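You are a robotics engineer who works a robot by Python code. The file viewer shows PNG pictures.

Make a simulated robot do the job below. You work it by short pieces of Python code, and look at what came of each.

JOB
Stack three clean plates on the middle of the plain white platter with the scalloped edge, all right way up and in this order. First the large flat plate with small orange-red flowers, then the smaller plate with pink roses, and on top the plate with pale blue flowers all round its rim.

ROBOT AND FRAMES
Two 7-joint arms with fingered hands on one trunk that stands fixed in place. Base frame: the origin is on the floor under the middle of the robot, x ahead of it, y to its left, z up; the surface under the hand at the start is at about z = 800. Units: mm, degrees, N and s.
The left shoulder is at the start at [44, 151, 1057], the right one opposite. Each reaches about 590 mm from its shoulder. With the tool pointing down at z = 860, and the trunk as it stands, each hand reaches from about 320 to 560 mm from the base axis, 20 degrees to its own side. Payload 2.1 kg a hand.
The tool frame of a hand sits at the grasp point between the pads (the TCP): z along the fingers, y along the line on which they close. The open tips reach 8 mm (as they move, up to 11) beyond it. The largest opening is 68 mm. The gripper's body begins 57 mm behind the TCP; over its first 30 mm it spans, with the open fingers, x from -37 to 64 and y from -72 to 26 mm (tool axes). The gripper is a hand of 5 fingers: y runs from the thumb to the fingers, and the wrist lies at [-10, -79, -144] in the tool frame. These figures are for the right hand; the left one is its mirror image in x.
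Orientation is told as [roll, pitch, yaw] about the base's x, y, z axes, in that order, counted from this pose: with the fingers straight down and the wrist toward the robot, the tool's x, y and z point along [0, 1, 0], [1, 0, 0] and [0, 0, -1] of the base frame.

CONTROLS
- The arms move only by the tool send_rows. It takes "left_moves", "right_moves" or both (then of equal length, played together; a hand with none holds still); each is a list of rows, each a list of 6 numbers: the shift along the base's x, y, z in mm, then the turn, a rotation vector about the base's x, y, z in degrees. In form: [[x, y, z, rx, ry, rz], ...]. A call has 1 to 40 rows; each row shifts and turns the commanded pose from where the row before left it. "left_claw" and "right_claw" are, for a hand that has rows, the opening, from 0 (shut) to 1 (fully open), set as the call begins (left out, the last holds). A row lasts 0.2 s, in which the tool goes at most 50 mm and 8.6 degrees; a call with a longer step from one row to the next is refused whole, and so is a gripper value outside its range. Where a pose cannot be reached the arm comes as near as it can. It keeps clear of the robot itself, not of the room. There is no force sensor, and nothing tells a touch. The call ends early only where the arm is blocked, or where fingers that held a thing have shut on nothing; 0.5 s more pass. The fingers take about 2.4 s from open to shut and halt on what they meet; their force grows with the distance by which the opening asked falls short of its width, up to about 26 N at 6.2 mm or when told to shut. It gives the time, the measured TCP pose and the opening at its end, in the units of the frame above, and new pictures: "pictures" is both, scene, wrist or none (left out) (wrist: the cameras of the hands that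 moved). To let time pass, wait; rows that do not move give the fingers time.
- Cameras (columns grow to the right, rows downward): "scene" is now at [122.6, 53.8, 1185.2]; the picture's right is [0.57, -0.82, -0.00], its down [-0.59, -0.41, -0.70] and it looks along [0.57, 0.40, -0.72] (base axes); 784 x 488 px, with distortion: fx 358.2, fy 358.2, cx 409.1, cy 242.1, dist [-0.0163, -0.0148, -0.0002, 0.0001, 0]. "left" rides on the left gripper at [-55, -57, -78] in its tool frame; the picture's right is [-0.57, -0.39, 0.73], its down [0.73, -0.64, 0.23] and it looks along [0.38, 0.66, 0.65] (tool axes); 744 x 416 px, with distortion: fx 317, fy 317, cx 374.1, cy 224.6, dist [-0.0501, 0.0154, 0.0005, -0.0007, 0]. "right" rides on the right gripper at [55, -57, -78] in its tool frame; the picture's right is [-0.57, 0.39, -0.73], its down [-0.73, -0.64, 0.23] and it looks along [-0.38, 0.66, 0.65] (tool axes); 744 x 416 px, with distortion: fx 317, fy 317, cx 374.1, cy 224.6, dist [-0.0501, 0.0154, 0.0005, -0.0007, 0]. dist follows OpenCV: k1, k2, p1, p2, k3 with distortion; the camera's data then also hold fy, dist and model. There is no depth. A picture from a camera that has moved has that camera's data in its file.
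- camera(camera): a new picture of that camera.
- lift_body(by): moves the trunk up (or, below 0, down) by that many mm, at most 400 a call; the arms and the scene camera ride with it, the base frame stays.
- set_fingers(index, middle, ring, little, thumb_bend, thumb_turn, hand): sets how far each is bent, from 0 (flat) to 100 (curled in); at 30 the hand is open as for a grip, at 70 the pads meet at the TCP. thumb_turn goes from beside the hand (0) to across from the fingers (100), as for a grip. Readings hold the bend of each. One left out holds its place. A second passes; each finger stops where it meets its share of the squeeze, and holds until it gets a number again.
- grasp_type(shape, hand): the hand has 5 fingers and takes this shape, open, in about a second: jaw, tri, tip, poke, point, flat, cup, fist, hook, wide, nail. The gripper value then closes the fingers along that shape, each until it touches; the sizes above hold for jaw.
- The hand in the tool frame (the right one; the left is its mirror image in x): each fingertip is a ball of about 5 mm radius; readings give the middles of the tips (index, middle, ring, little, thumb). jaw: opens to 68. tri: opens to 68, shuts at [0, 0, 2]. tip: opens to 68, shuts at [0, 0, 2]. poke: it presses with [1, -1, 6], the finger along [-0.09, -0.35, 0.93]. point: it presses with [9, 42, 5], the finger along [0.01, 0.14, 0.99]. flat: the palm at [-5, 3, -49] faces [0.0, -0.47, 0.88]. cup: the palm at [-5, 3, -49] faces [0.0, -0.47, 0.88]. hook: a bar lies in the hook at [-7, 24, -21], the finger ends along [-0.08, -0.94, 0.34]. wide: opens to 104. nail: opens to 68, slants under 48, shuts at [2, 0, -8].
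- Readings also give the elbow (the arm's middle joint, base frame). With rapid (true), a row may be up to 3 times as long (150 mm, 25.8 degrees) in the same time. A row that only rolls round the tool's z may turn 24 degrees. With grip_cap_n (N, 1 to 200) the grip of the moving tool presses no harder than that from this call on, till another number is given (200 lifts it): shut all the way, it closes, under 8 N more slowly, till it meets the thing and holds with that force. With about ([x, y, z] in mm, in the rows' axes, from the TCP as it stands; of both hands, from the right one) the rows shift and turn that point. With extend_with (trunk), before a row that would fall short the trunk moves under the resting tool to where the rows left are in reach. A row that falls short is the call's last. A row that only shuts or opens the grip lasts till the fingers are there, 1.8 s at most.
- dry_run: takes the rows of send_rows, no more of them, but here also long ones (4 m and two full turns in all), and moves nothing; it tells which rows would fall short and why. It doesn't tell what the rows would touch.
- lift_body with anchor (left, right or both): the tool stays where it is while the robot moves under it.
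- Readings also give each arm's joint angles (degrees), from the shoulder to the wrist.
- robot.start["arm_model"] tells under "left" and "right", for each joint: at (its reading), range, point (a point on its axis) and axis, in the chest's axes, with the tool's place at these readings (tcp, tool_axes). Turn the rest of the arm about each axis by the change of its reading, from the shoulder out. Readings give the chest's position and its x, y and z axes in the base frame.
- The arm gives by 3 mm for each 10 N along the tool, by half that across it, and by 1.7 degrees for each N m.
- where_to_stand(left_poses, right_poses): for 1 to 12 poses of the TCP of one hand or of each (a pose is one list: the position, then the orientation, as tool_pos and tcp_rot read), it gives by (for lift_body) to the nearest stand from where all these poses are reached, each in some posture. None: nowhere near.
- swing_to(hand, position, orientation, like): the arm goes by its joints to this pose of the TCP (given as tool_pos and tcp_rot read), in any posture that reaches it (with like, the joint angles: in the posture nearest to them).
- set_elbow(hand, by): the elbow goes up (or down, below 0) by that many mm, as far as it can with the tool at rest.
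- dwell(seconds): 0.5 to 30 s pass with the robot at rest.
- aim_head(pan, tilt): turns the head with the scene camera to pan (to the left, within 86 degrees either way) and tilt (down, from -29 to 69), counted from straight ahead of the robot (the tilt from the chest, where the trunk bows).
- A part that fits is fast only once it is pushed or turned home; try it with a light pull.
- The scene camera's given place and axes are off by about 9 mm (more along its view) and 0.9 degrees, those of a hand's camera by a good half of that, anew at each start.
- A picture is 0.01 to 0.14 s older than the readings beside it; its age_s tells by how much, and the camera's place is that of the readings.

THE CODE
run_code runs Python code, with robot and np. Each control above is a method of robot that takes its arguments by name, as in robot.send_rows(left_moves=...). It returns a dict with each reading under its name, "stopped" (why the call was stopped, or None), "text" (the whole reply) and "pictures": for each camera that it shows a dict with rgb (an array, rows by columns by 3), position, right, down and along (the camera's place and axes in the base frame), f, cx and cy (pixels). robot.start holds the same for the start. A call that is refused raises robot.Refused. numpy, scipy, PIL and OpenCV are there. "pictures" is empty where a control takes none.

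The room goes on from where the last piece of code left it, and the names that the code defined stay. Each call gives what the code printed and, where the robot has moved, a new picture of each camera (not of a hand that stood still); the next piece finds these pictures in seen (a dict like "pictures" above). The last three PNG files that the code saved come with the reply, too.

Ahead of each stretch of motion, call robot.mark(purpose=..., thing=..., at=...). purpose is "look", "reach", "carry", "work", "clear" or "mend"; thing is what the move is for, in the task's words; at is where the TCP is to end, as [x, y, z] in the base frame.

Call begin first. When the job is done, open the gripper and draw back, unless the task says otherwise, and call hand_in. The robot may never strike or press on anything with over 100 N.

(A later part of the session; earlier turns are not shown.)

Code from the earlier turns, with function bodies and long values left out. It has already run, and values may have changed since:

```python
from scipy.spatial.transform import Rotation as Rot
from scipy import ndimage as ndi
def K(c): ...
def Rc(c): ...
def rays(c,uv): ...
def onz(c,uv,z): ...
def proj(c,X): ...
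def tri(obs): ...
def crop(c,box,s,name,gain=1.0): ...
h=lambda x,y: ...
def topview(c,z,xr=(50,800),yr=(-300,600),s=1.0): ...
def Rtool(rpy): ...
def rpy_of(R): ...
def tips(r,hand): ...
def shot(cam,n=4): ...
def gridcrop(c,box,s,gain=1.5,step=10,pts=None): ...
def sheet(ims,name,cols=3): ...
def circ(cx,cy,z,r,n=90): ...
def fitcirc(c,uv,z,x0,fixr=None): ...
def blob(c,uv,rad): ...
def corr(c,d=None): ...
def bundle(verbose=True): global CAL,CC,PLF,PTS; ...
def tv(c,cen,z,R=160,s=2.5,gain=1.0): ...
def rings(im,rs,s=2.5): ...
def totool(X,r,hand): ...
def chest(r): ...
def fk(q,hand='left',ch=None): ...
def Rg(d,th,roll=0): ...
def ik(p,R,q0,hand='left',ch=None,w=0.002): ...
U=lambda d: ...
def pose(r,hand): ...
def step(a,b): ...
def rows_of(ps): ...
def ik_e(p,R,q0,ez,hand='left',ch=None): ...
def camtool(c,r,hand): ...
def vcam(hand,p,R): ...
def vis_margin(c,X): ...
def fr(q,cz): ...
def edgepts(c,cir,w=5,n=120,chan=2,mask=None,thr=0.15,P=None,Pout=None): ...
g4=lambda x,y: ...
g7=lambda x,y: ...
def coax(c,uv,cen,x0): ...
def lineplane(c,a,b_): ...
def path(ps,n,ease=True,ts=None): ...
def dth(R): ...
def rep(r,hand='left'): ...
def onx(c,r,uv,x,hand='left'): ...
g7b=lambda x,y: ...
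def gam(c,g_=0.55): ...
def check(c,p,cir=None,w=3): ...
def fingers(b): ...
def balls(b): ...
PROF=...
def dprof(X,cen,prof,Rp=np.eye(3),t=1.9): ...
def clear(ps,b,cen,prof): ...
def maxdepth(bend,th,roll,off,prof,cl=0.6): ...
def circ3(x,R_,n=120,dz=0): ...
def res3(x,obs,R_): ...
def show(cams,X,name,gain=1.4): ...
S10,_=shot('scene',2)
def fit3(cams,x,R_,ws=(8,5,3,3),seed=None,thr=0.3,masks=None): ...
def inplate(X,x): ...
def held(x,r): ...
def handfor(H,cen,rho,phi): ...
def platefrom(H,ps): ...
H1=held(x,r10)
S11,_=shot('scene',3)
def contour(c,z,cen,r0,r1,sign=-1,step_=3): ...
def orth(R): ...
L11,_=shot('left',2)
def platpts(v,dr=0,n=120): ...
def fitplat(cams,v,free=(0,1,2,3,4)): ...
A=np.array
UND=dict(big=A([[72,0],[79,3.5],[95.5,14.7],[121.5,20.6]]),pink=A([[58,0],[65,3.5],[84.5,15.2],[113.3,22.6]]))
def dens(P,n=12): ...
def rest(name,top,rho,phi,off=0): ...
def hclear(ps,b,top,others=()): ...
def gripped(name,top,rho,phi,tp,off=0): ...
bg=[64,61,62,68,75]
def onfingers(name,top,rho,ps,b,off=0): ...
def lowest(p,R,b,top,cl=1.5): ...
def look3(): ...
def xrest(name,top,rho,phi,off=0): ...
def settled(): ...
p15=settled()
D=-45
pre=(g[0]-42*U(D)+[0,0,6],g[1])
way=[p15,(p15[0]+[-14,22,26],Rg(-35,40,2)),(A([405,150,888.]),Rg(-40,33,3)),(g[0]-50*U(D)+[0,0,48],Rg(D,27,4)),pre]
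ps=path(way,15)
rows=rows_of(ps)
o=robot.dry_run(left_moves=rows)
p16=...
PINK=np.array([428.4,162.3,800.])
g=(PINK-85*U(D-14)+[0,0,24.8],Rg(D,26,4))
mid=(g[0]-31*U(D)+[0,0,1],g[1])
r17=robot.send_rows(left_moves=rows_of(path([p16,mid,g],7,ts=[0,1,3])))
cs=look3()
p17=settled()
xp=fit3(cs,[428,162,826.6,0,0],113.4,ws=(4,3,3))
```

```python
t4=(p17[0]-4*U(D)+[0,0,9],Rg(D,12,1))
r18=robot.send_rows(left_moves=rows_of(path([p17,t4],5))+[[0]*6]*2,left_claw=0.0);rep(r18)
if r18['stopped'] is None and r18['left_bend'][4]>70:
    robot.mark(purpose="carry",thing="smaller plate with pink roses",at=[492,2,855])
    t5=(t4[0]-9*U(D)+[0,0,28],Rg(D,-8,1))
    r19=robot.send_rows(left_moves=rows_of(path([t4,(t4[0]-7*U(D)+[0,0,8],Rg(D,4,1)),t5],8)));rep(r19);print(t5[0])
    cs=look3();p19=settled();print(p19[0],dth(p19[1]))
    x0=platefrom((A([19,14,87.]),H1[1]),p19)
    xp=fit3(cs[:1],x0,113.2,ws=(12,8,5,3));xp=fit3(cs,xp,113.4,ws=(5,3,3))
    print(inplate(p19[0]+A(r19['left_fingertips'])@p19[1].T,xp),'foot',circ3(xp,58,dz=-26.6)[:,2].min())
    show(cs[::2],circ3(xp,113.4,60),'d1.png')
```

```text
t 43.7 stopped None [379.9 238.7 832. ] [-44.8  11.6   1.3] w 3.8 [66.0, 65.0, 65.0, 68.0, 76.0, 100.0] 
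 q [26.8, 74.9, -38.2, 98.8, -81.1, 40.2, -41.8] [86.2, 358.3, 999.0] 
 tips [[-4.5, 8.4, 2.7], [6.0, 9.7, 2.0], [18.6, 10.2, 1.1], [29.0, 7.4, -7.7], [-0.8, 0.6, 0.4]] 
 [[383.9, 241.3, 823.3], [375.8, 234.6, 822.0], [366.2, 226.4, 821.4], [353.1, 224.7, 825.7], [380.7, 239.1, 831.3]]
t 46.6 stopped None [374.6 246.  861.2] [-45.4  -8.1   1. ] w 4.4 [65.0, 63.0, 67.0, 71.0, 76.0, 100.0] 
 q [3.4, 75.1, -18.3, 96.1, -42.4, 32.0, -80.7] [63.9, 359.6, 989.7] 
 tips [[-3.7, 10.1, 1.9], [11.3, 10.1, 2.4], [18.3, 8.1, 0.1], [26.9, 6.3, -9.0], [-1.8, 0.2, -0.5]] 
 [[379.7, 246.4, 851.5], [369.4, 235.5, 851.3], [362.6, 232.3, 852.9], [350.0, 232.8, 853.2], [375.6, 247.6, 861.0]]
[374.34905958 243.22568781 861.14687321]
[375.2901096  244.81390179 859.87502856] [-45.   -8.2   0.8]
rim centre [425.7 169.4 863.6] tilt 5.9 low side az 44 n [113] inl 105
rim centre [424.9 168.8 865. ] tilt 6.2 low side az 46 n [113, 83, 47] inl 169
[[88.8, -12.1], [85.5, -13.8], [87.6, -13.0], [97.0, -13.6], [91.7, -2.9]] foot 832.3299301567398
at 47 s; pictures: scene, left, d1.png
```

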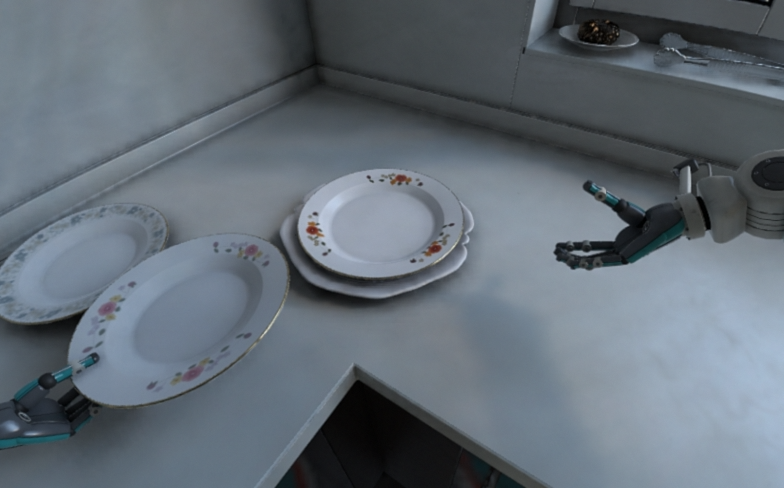

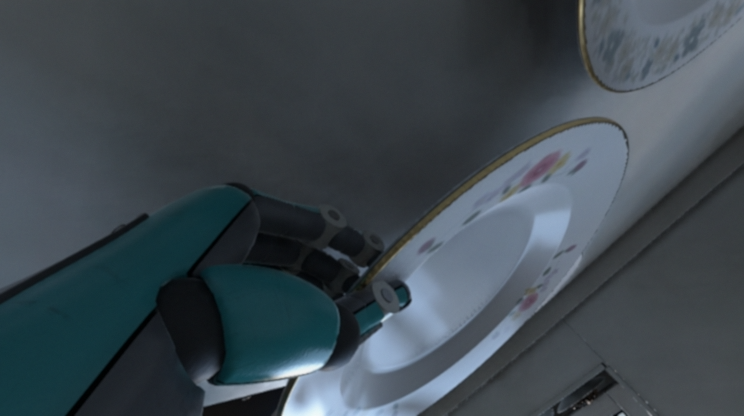

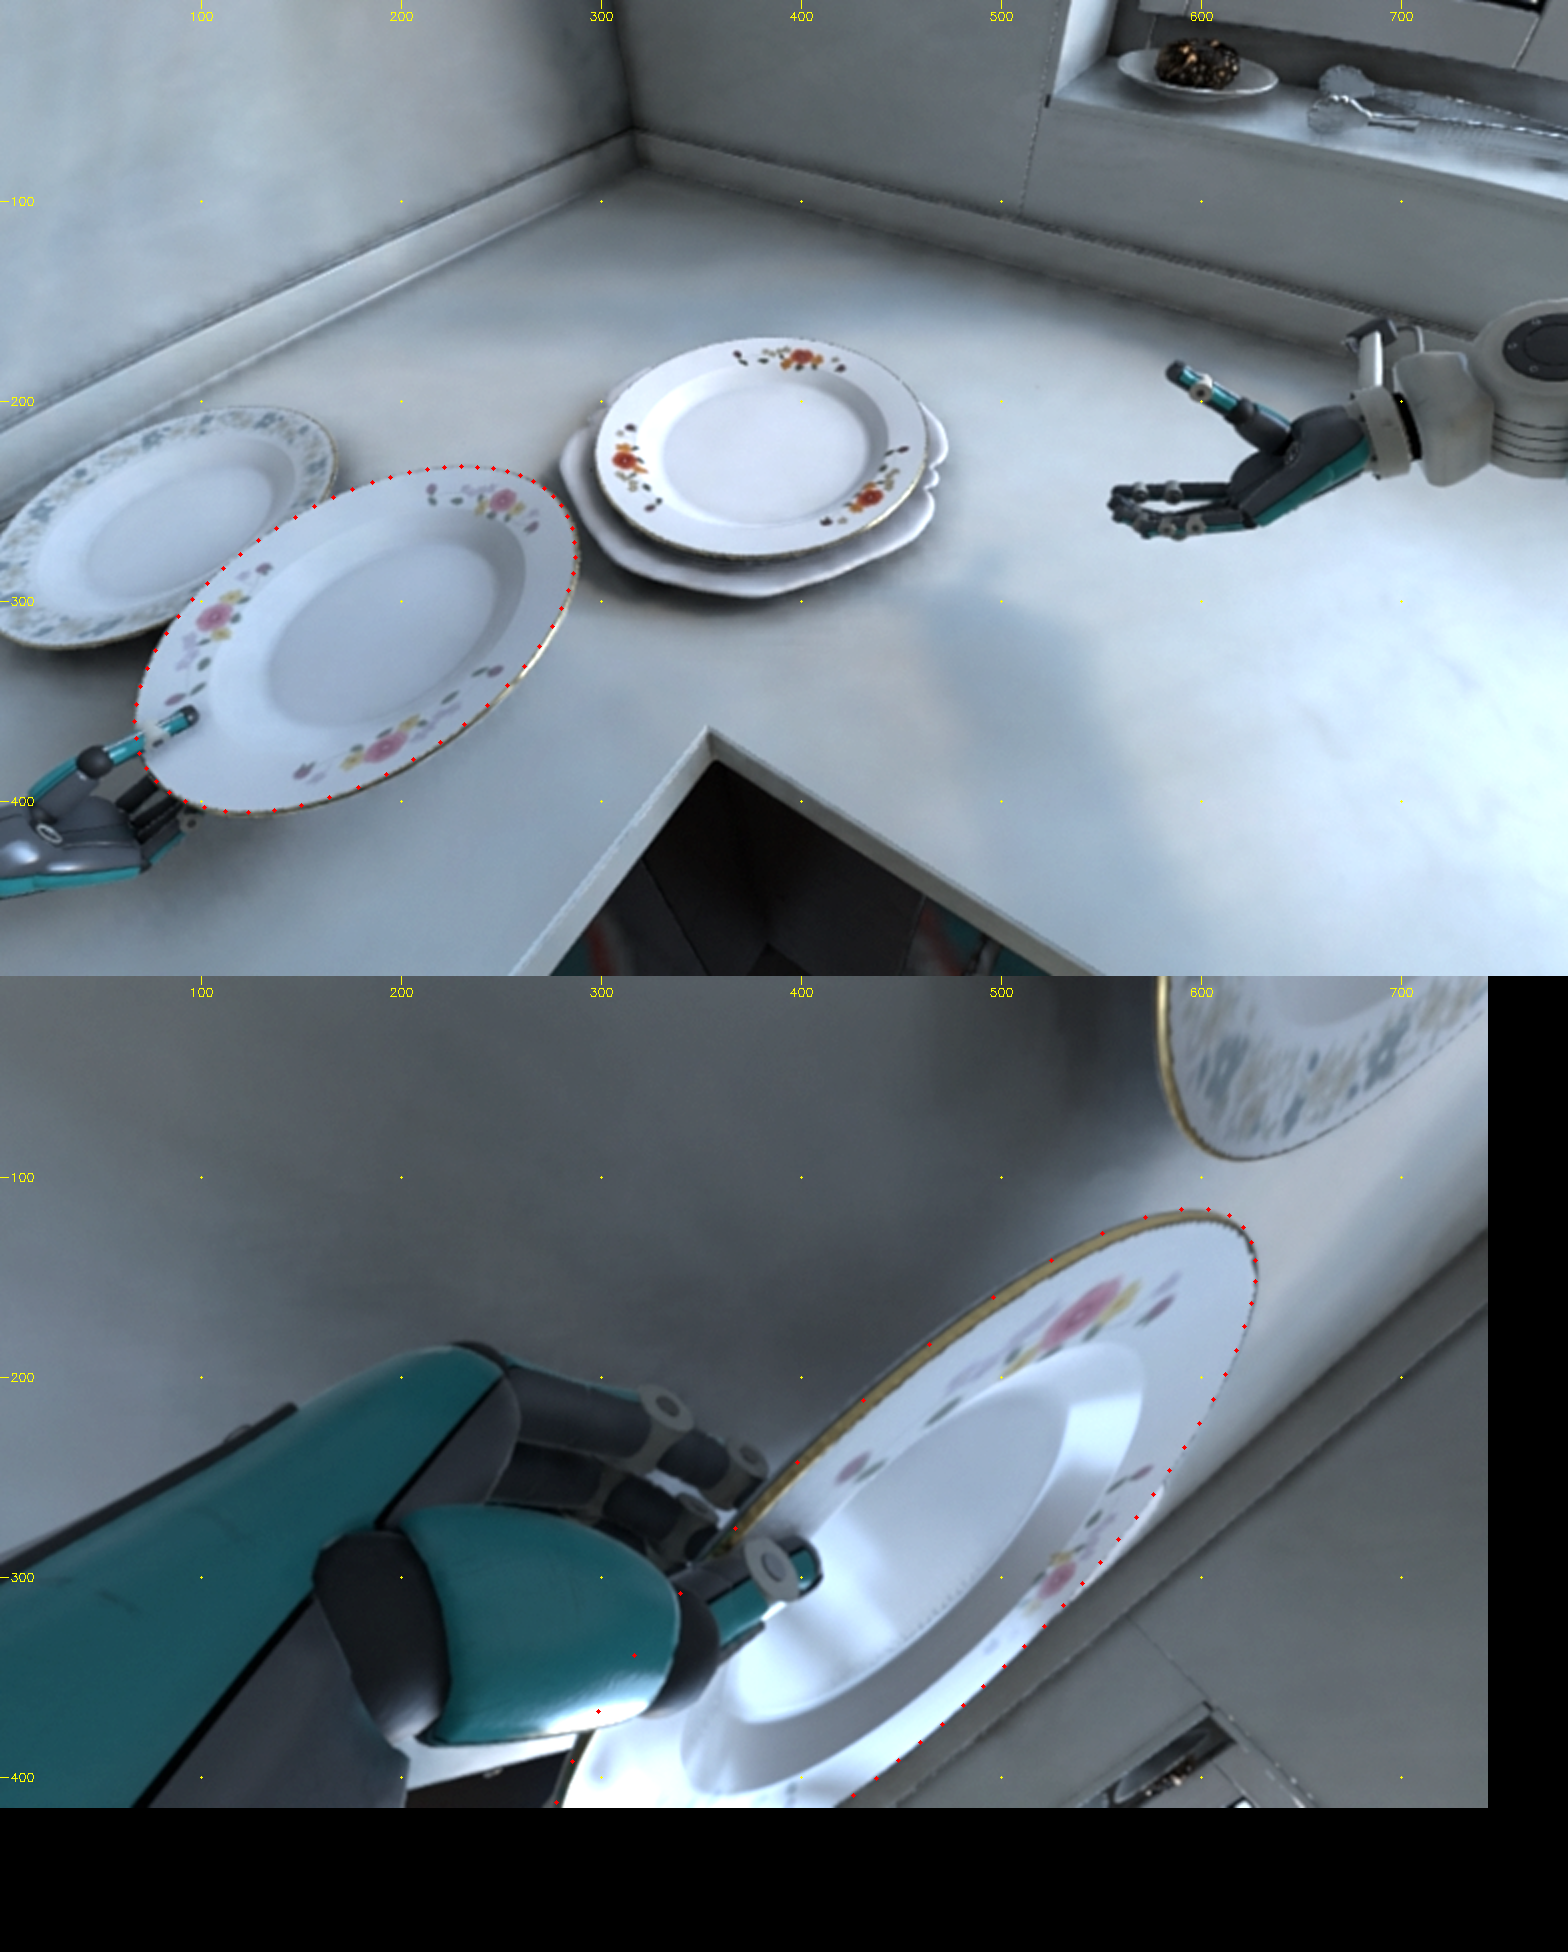

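```python
def heldp(x,ps):
    n=Rot.from_rotvec([x[3],x[4],0],degrees=True).apply([0,0,1]); return ps[1].T@(x[:3]-ps[0]),ps[1].T@n
H2=heldp(xp+[.8,0,-.7,0,0],p19);print(H2)
PLAT=A([558.3,-67.5,0]);TOPB=A([[0,815],[77,815],[94.5,826.5],[120,832.5]]);RHO=-50
hov=handfor(H2,PLAT+[0,0,872],RHO,8)
lway=[p19,handfor(H2,[452,122,888],-56,2),handfor(H2,[532,-22,890],-51,4),hov]
ps=path(lway,15);print([float(hclear(p,bg,TOPB)[0]) for p in ps],hov[0],dth(hov[1]))
rows=rows_of(ps);o=robot.dry_run(left_moves=rows);print(o['text'][:80])
if o['text'].startswith('every'):
    r20=robot.send_rows(left_moves=rows);rep(r20)
    cs=look3();p20=settled();print(p20[0],dth(p20[1]))
    xp=fit3(cs[:2],platefrom(H2,p20),113.3,ws=(8,5,3,3))
    print(inplate(p20[0]+A(r20['left_fingertips'])@p20[1].T,xp),inplate(p20[0][None],xp),'foot',circ3(xp,58,dz=-26.6)[:,2].min())
    show(cs[:2],circ3(xp,113.4,60),'d2.png',1.1)
```

```text
(array([18.13205003,  8.02581396, 89.09929006]), array([-0.12160629, -0.98290824,  0.1382147 ]))
[229.6, 222.6, 212.5, 199.7, 183.9, 164.3, 142.8, 120.2, 97.8, 77.0, 58.6, 43.7, 33.0, 22.7, 17.1, 15.9] [500.01644539   1.95963559 882.50022399] [-39.4  -0.1   8.5]
every row is in reach
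left fingertips at the last pose, as now bent (base frame)
t 50.1 stopped None [499.9   1.2 883.7] [-39.6  -0.    8.8] w 5.8 [66.0, 64.0, 67.0, 71.0, 75.0, 100.0] 
 q [55.9, 20.1, -52.0, 83.7, -144.2, 50.7, 5.2] [216.5, 203.6, 928.7] 
 tips [[-4.1, 9.3, 1.9], [9.9, 10.0, 2.0], [19.3, 8.0, -0.2], [26.9, 6.3, -9.0], [-0.2, 0.0, 0.2]] 
 [[504.9, 4.2, 875.1], [496.2, -6.4, 872.3], [488.4, -12.4, 872.8], [476.6, -12.8, 873.4], [500.2, 1.2, 883.7]]
[501.3565491   -0.96913248 882.5976731 ] [-39.4  -0.    8.7]
rim centre [557.1 -70.2 870.8] tilt 9.1 low side az -58 n [119, 116] inl 211
[[87.7, -10.8], [84.6, -12.9], [86.4, -12.2], [95.5, -12.6], [89.5, -2.3]] [[89.6, -2.4]] foot 835.3698030801311
at 50 s; pictures: scene, left, d2.png
```

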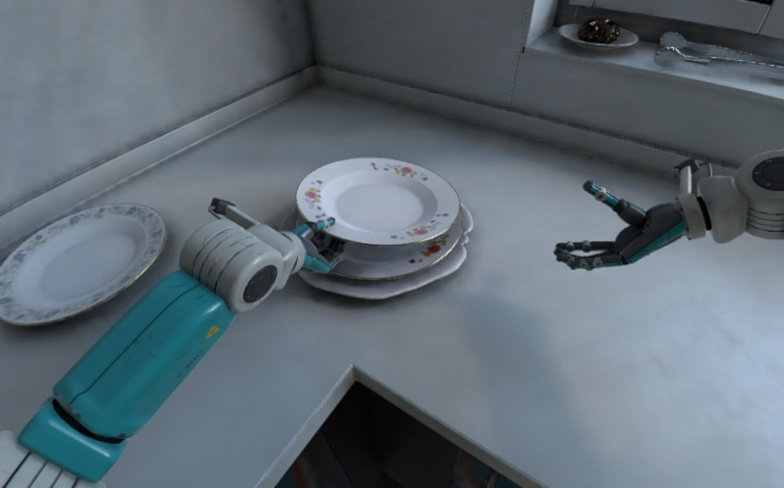

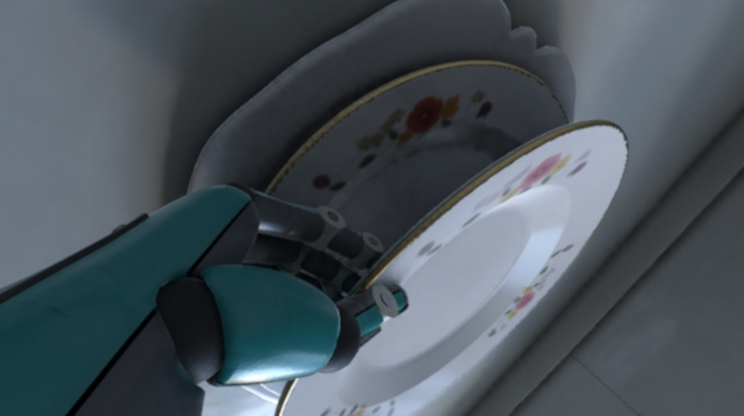

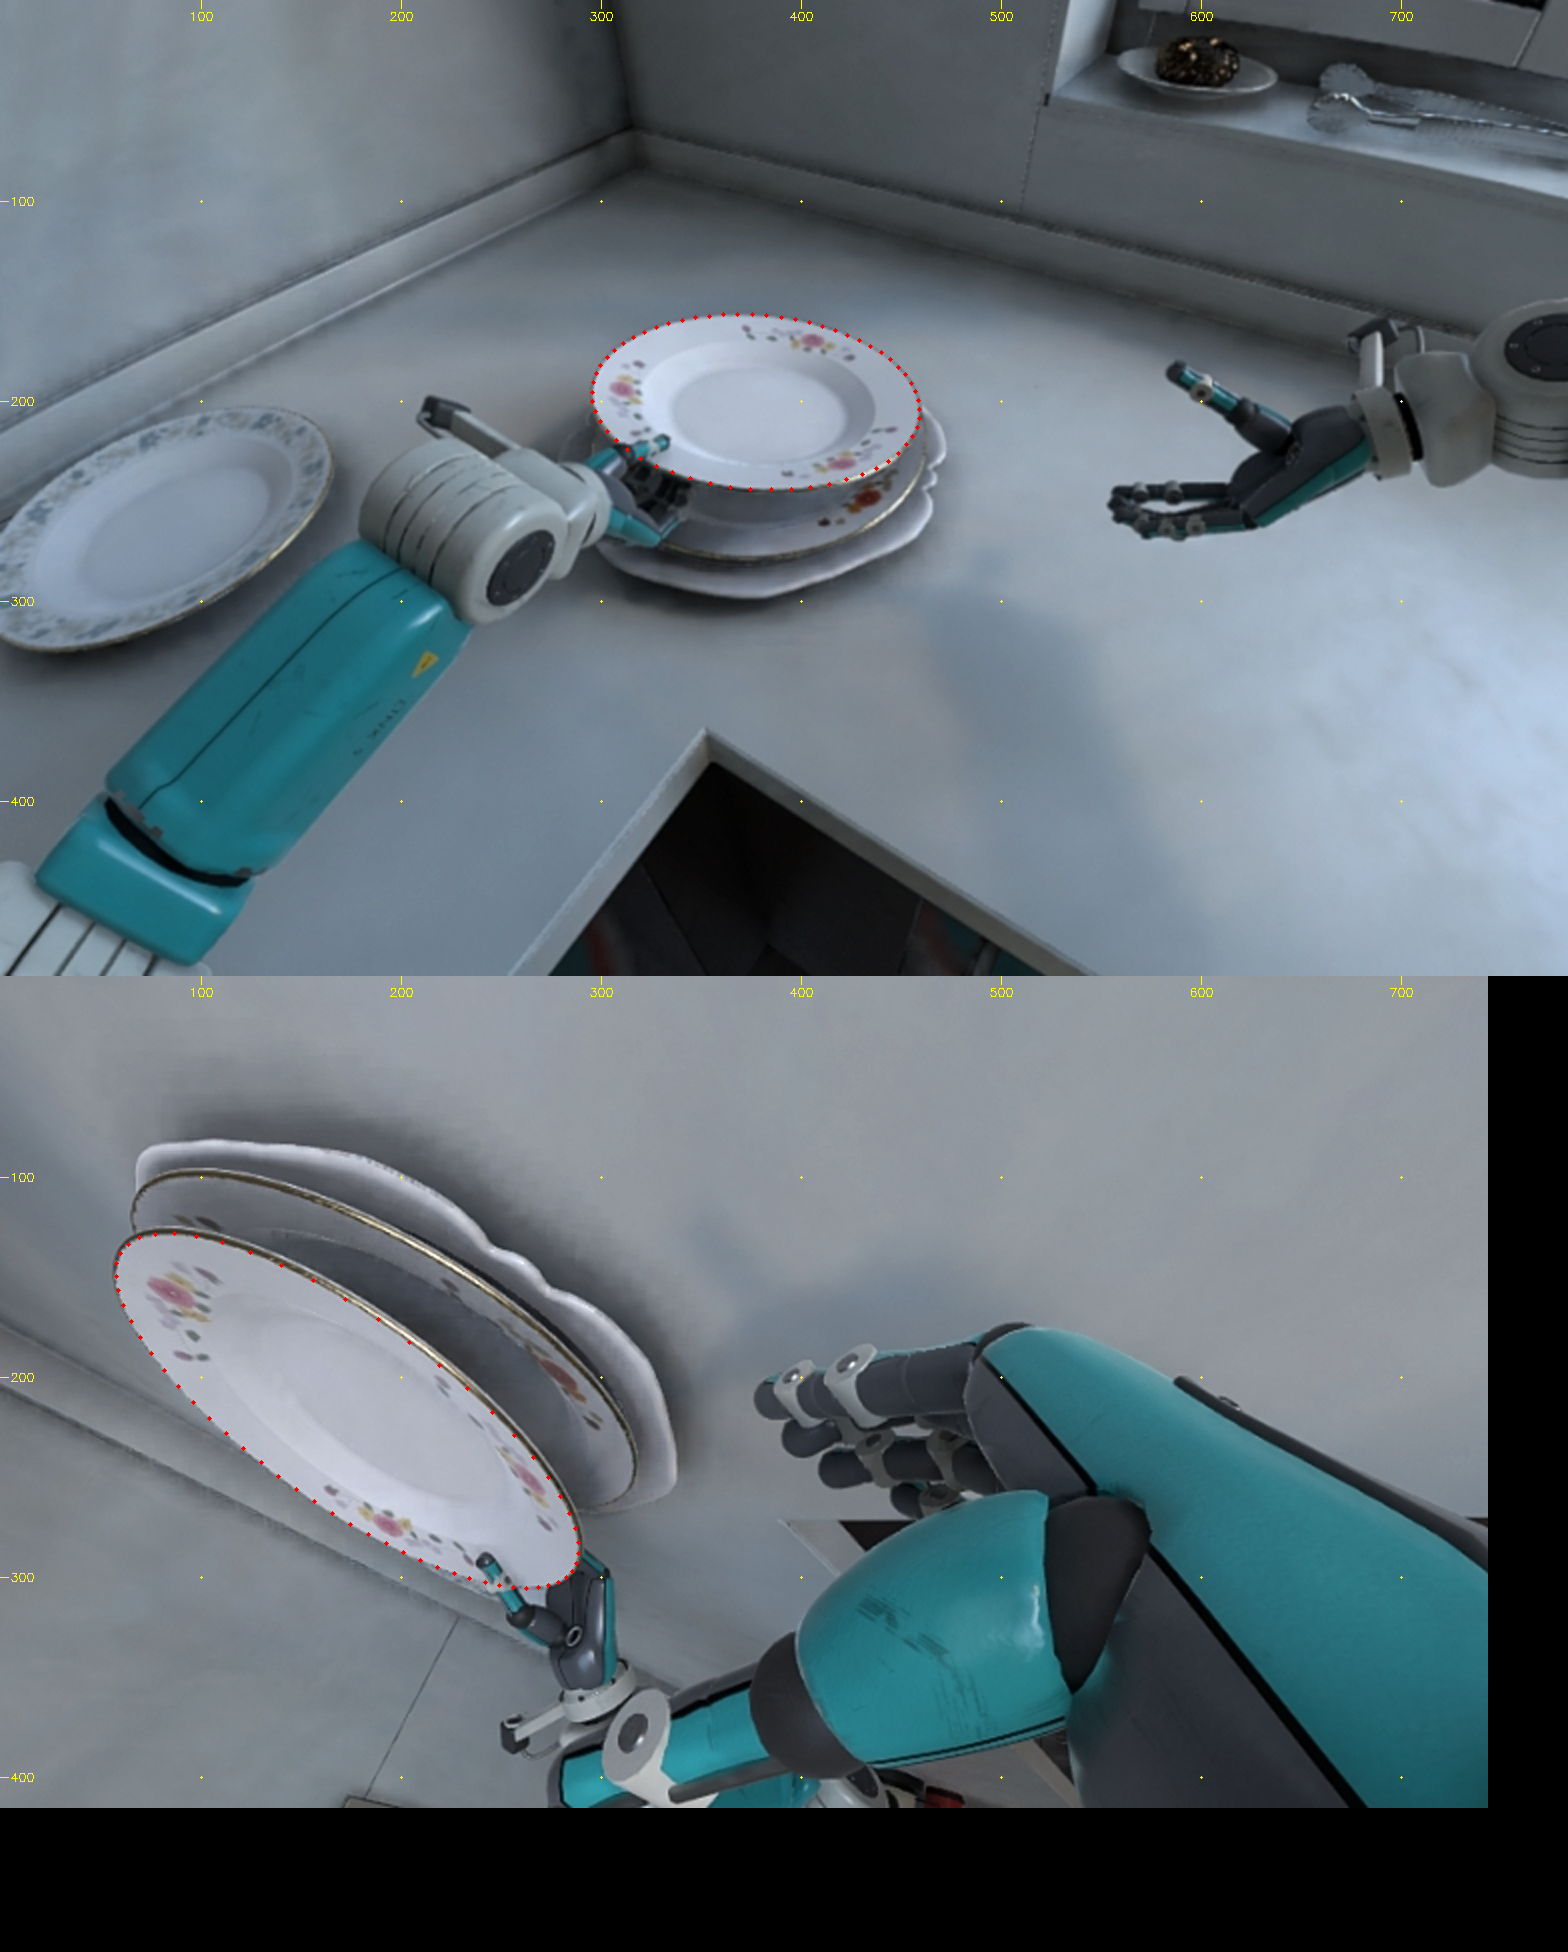

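```python
PLAT=A([557.8,-67.8,0]);RHO=-51;bg=[65,63,65,69,75]
way=[p20]+[(gripped('pink',TOPB,RHO,phi,(90.5,-2.4),-4)+[0,0,dz],Rg(-40,th,ro)) for phi,th,ro,dz in ((11,3,6,0),(8.5,15,4,-.5),(6.3,27,3,-.5))]
ps=path(way,11);cl=[float(hclear(p,bg,TOPB)[0]) for p in ps];print(cl)
rows=rows_of(ps);o=robot.dry_run(left_moves=rows);print(o['text'][:60])
if o['text'].startswith('every') and min(cl)>1.5:
    robot.mark(purpose="carry",thing="smaller plate with pink roses",at=way[-1][0].round().tolist())
    r21=robot.send_rows(left_moves=rows);rep(r21);print(way[-1][0])
    cs=look3();p21=settled();print(p21[0],dth(p21[1]))
    xp=fit3(cs[:2],xrest('pink',TOPB,RHO,6.3,-4),113.3,ws=(4,3,2.5))
    print(inplate(p21[0]+A(r21['left_fingertips'])@p21[1].T,xp),'foot',circ3(xp,58,dz=-26.6)[:,2].min())
    show(cs[:2],circ3(xp,113.4,60),'d3.png',1.1)
```

```text
[16.6, 13.0, 8.2, 5.9, 4.3, 3.2, 2.4, 1.6, 1.0, 0.8, 0.9, 1.0]
every row is in reach
left fingertips at the last pose, as n
at 50 s; pictures: scene
```

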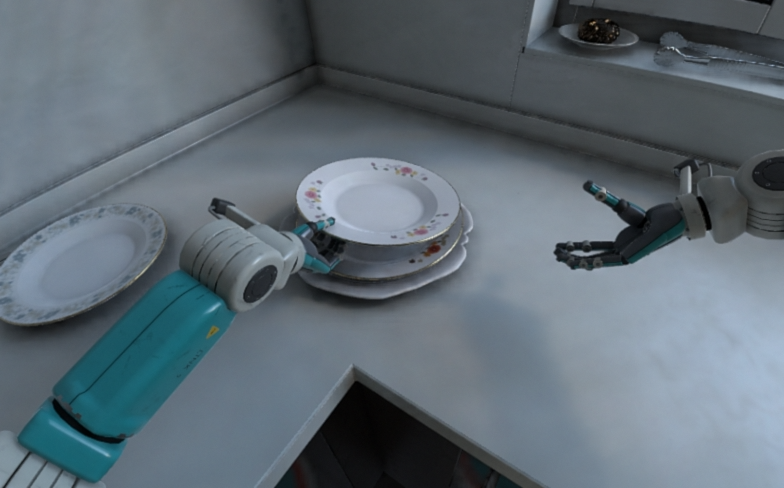

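```python
way=[p20]+[(gripped('pink',TOPB,RHO,phi,(90.5,-2.4),-4)+[0,0,dz],Rg(-40,th,ro)) for phi,th,ro,dz in ((11,3,6,0),(9,15,4,0),(6.9,27,3,0))]
ps=path(way,11);cl=[float(hclear(p,bg,TOPB)[0]) for p in ps];print(cl)
rows=rows_of(ps)
if min(cl)>1.5:
    robot.mark(purpose="carry",thing="smaller plate with pink roses",at=way[-1][0].round().tolist())
    r21=robot.send_rows(left_moves=rows);rep(r21);print(way[-1][0])
    cs=look3();p21=settled();print(p21[0],dth(p21[1]))
    xp=fit3(cs[:2],xrest('pink',TOPB,RHO,6.9,-4),113.3,ws=(4,3,2.5))
    print(inplate(p21[0]+A(r21['left_fingertips'])@p21[1].T,xp),'foot',circ3(xp,58,dz=-26.6)[:,2].min())
    show(cs[:2],circ3(xp,113.4,60),'d3.png',1.1)
    for th,b_ in ((36,46),(40,46),(40,50)):
        R=Rg(-40,th,2);tipo=R@fingers(b_)[1,3]
        for rt in (98,104,110,116,122):
            p=lowest(PLAT-rt*U(RHO+4)-tipo,R,b_,TOPB);print(th,b_,rt,p.round(1),*onfingers('pink',TOPB,RHO+4,(p,R),b_,-2))
```

```text
[16.6, 12.9, 8.1, 6.4, 5.5, 5.1, 4.7, 4.0, 3.5, 3.2, 3.0, 2.9]
t 52.7 stopped None [498.    4.3 859. ] [-39.   26.4   2.9] w 4.8 [67.0, 67.0, 67.0, 70.0, 75.0, 100.0] 
 q [69.6, 10.7, -56.1, 63.3, -129.7, 73.8, -0.1] [248.2, 171.8, 970.6] 
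 tips [[-3.1, 8.2, 1.8], [8.2, 8.0, 0.6], [19.3, 8.0, -0.2], [27.8, 5.7, -8.8], [0.5, 1.2, 0.0]] 
 [[498.7, 8.3, 851.0], [490.6, 0.3, 851.2], [482.9, -7.7, 850.9], [472.1, -10.0, 856.4], [497.3, 4.3, 857.9]]
[500.83570939   2.5450405  856.86504824]
[499.58486105   4.10358846 856.40008654] [-38.8  26.1   2.9]
rim centre [558.3 -65.6 848.9] tilt 7.5 low side az -22 n [93, 60] inl 108
[[93.1, -11.0], [92.5, -11.5], [92.9, -12.2], [100.9, -8.0], [91.7, -4.2]] foot 814.9712087128556
36 46 98 [504.1   1.5 859.5] phi 5.6 f0 s1.4 slope 41 lat -0.05 gap 0.3 thumb 27.6 [ 99.  97.  99. 107.]
36 46 104 [500.    5.9 861. ] phi 4.5 f0 s1.8 slope 48 lat -0.06 gap 0.2 thumb 29.9 [105. 103. 105. 113.]
36 46 110 [495.9  10.2 862. ] phi 3.3 f0 s2.4 slope 39 lat -0.06 gap 0.0 thumb 32.2 [111. 109. 111. 118.]
36 46 116 [491.8  14.6 862.5] phi 2.3 f2 s3.0 slope 40 lat 0.06 gap 0.0 thumb 33.7 [116. 115. 116. 124.]
36 46 122 [487.7  19.  862.5] phi 0.0 f1 s3.0 slope 90 lat -0.00 gap 0.9 thumb 38.6 [122. 120. 121. 129.]
40 46 98 [5.053e+02 5.000e-01 8.575e+02] phi 5.8 f0 s1.2 slope 48 lat -0.06 gap 0.1 thumb 25.4 [ 99.  97.  99. 106.]
40 46 104 [501.2   4.9 859. ] phi 4.6 f0 s1.8 slope 42 lat -0.05 gap 0.2 thumb 27.4 [105. 103. 105. 112.]
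40 46 110 [497.1   9.3 860.5] phi 3.3 f0 s2.2 slope 46 lat -0.06 gap 0.0 thumb 30.4 [111. 109. 110. 118.]
40 46 116 [493.   13.6 861. ] phi 2.2 f2 s3.0 slope 38 lat 0.06 gap 0.1 thumb 32.1 [116. 115. 116. 123.]
40 46 122 [489.   18.  861.5] phi 0.0 f1 s3.0 slope 89 lat -0.00 gap 0.9 thumb 37.0 [122. 120. 121. 128.]
40 50 98 [503.8   1.9 856. ] phi 5.3 f3 s1.9 slope 40 lat 0.12 gap 0.1 thumb 21.0 [ 99.  97.  99. 106.]
40 50 104 [499.7   6.3 857.5] phi 4.4 f3 s2.6 slope 31 lat 0.09 gap 0.0 thumb 22.7 [105. 103. 105. 112.]
40 50 110 [495.6  10.7 858. ] phi 3.2 f3 s3.0 slope 53 lat 0.14 gap 0.1 thumb 24.5 [111. 109. 111. 118.]
40 50 116 [491.5  15.  858.5] phi 2.3 f2 s3.0 slope 38 lat 0.06 gap 0.1 thumb 25.7 [117. 115. 116. 123.]
40 50 122 [487.4  19.4 859. ] phi 0.0 f1 s3.0 slope 90 lat -0.00 gap 0.9 thumb 31.1 [122. 120. 121. 128.]
at 53 s; pictures: scene, left, d3.png
```

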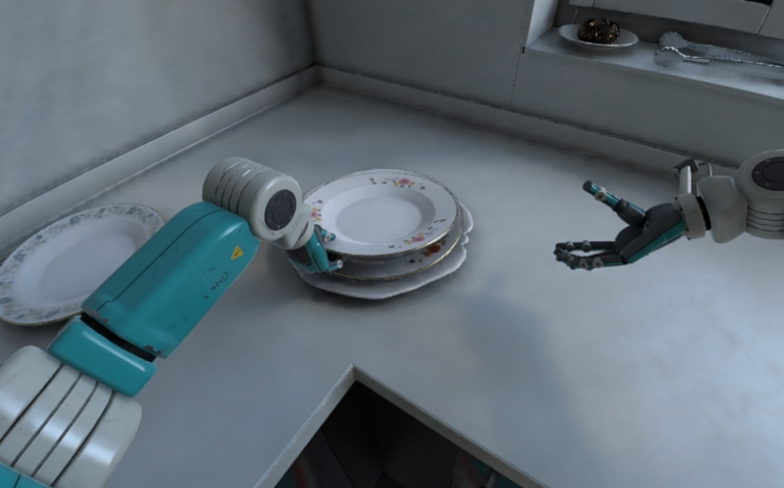

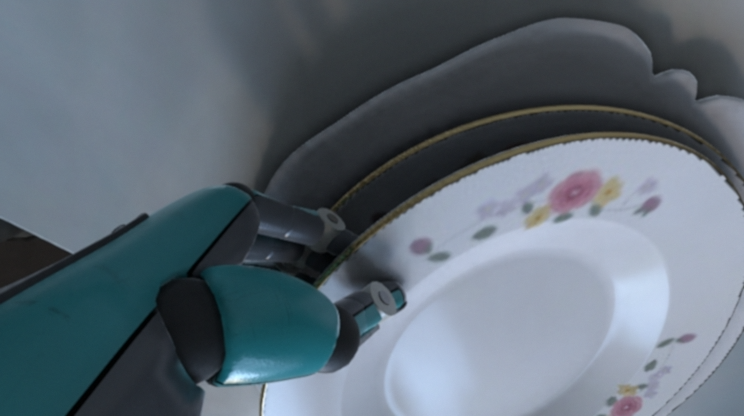

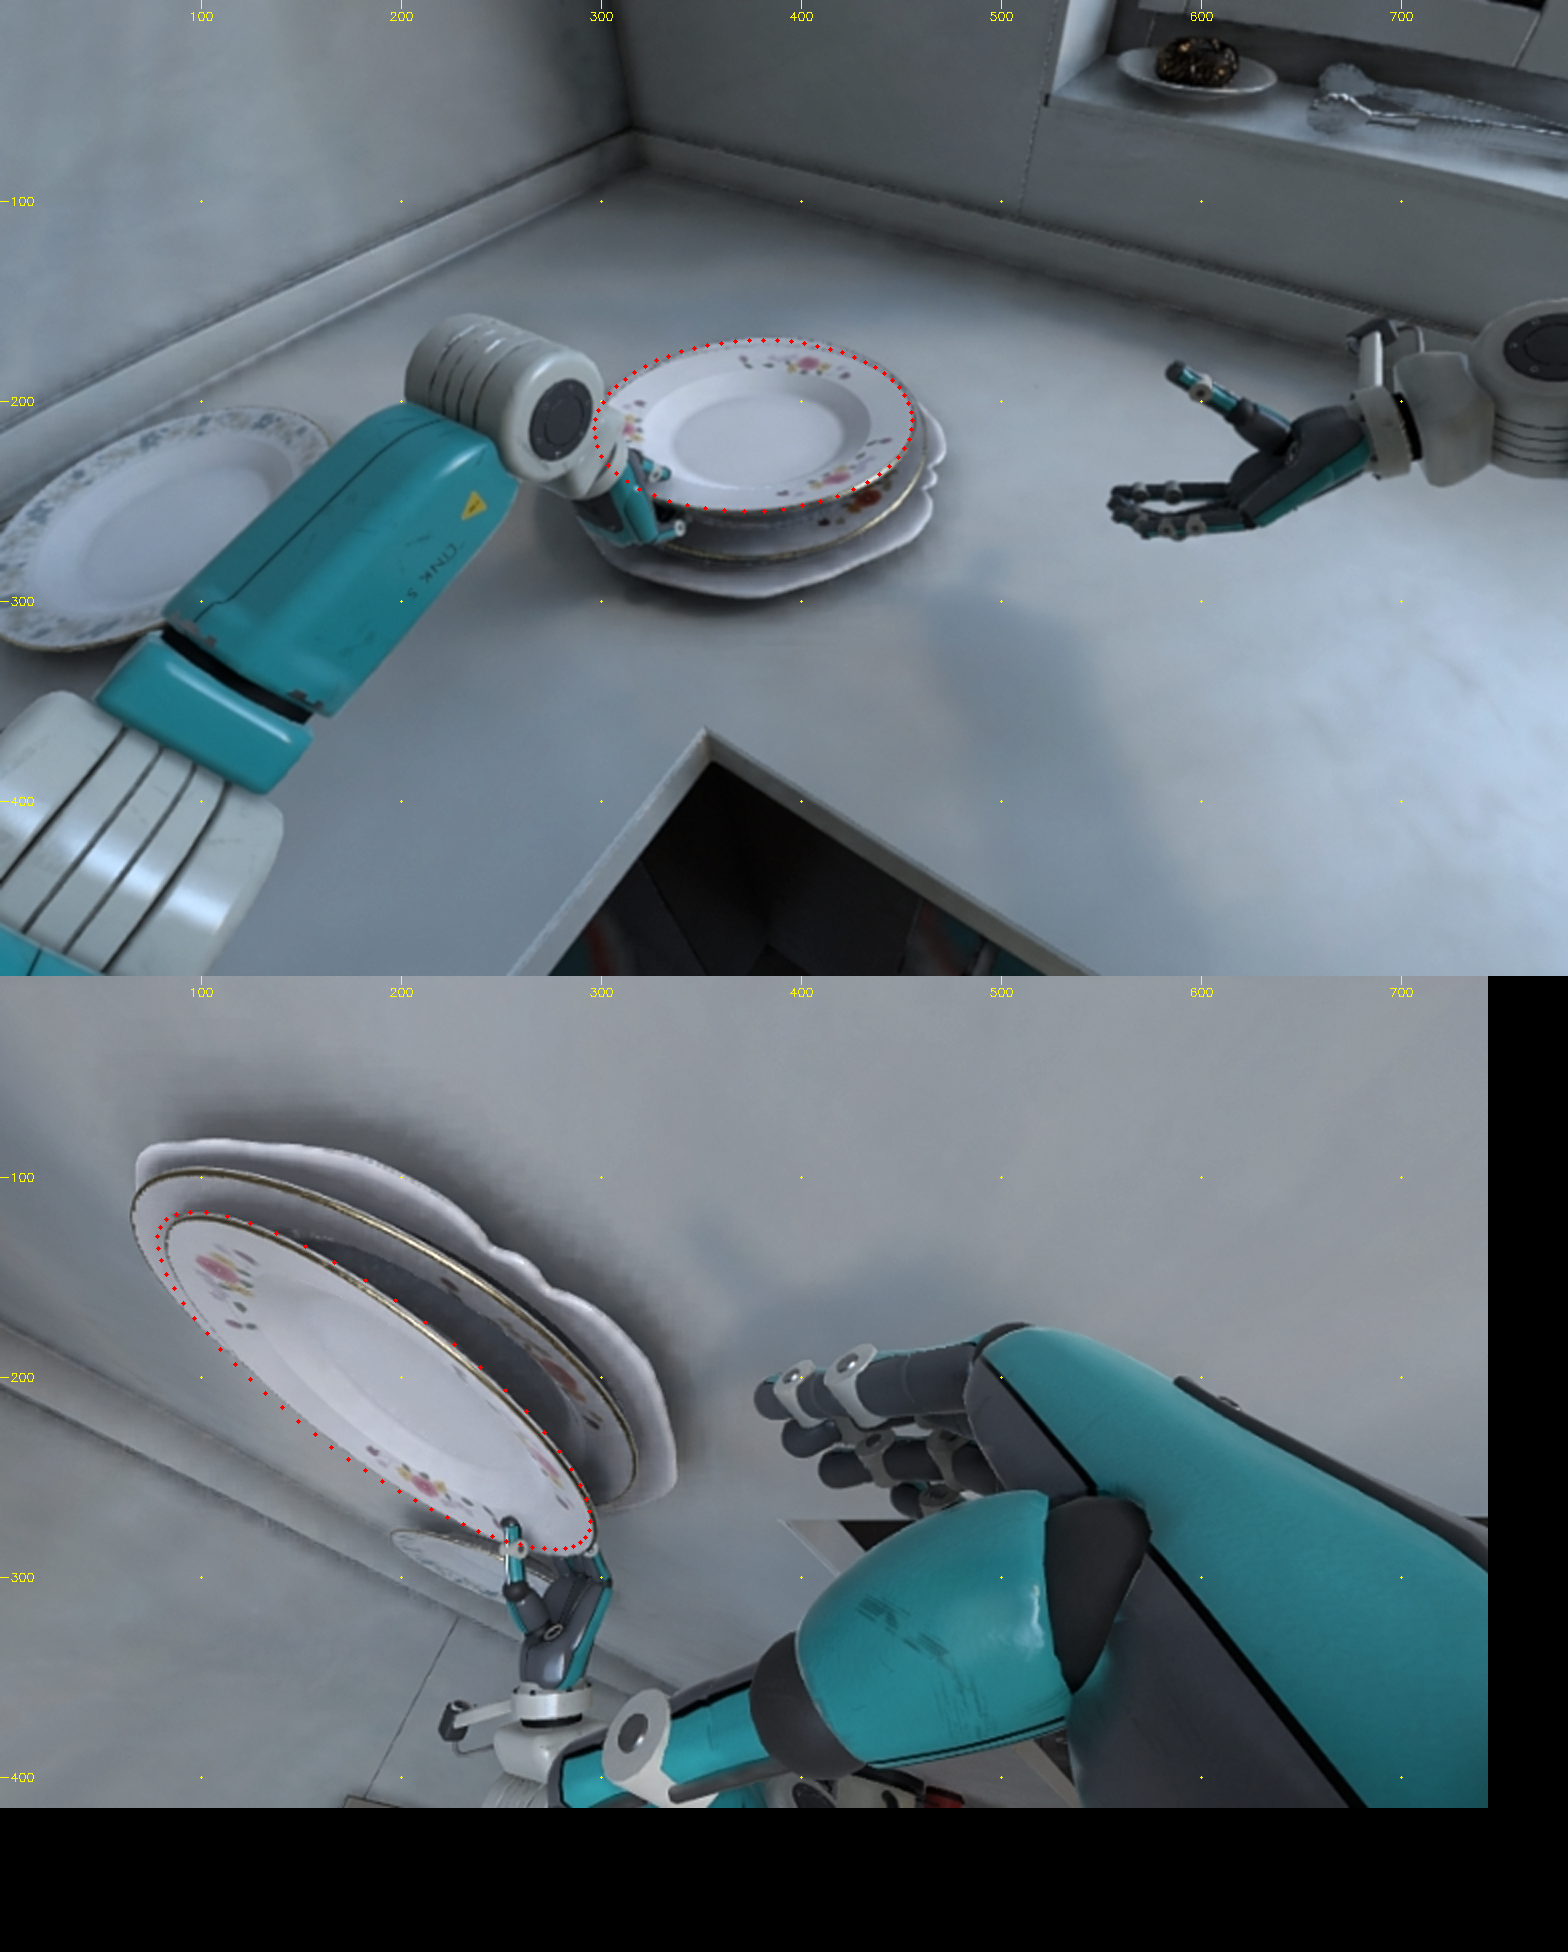

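```python
R=Rg(-40,40,2);tipo=R@fingers(46)[1,3]
e1,em,e2=[(lowest(PLAT-rt*U(RHO+4)-tipo,R,46,TOPB),R) for rt in (101,110,125)]
robot.mark(purpose="clear",thing="smaller plate with pink roses",at=e2[0].round().tolist())
rows=rows_of(path([p21,((p21[0]+e1[0])/2+[0,0,2],Rg(-40,33,2)),e1],6,ease=False))+rows_of(path([e1,em,e2],6,ease=False))
r22=robot.send_rows(left_moves=rows,left_claw=0.6);rep(r22);print(e2[0])
cs=look3();p22=settled();print(p22[0],dth(p22[1]))
def bestfit(cams,x0,R_,span=6):
    best=None
    for dx in np.arange(-span,span+.1,2):
        for dy in np.arange(-span,span+.1,2):
            for dz in (-2,0,2):
                xx=A(x0,float)+[dx,dy,dz,0,0];sc=0
                for c in cams:
                    gi=c['rgb'][:,:,2].astype(float);uv=proj(c,circ3(xx,R_));n_=proj(c,circ3(xx,R_+1))-uv;tg=np.roll(uv,-1,0)-np.roll(uv,1,0);nr=np.c_[tg[:,1],-tg[:,0]];nr/=np.linalg.norm(nr,axis=1)[:,None];nr*=np.sign((nr*n_).sum(1))[:,None]
                    f=lambda u:ndi.map_coordinates(gi,[u[:,1],u[:,0]],order=1)
                    sc+=np.clip(f(uv-nr)-f(uv+nr),-10,25).sum()
                if best is None or sc>best[0]: best=(sc,xx)
    return fit3(cams,best[1],R_,ws=(2.5,2.2))
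xp=bestfit(cs[:2],[556,-65,841.5,0,0],113.3,10)
print(inplate(p22[0]+A(r22['left_fingertips'])@p22[1].T,xp))
show(cs[:2],np.vstack([circ3(xp,113.4,60),circ3(A([557.6,-67.9,833.5,0,0]),121.5,40)]),'d4.png',1.1)
```

```text
t 56.0 stopped None [485.8  20.4 861.3] [-38.3  40.5   2.3] w 39.9 [46.0, 46.0, 46.0, 46.0, 47.0, 99.0] 
 q [79.3, 8.3, -65.3, 53.4, -119.0, 84.1, -0.7] [256.4, 161.0, 1001.9] 
 tips [[-3.6, 24.6, 2.0], [7.1, 25.2, 2.9], [17.4, 24.9, -0.2], [28.0, 26.8, -8.7], [-0.3, -25.6, 2.3]] 
 [[477.6, 33.1, 841.5], [470.9, 24.8, 840.0], [462.6, 18.3, 841.8], [449.8, 15.0, 845.5], [499.6, 8.2, 879.3]]
[486.90429205  20.22133065 860.        ]
[486.91671888  20.7497431  857.77940188] [-38.   40.7   2.3]
rim centre [555.8 -65.4 841.1] tilt 0.1 low side az 63 n [106, 120] inl 216
[[125.4, -3.0], [123.4, -4.5], [124.7, -2.7], [132.3, 1.0], [92.2, 34.7]]
at 56 s; pictures: scene, left, d4.png
```

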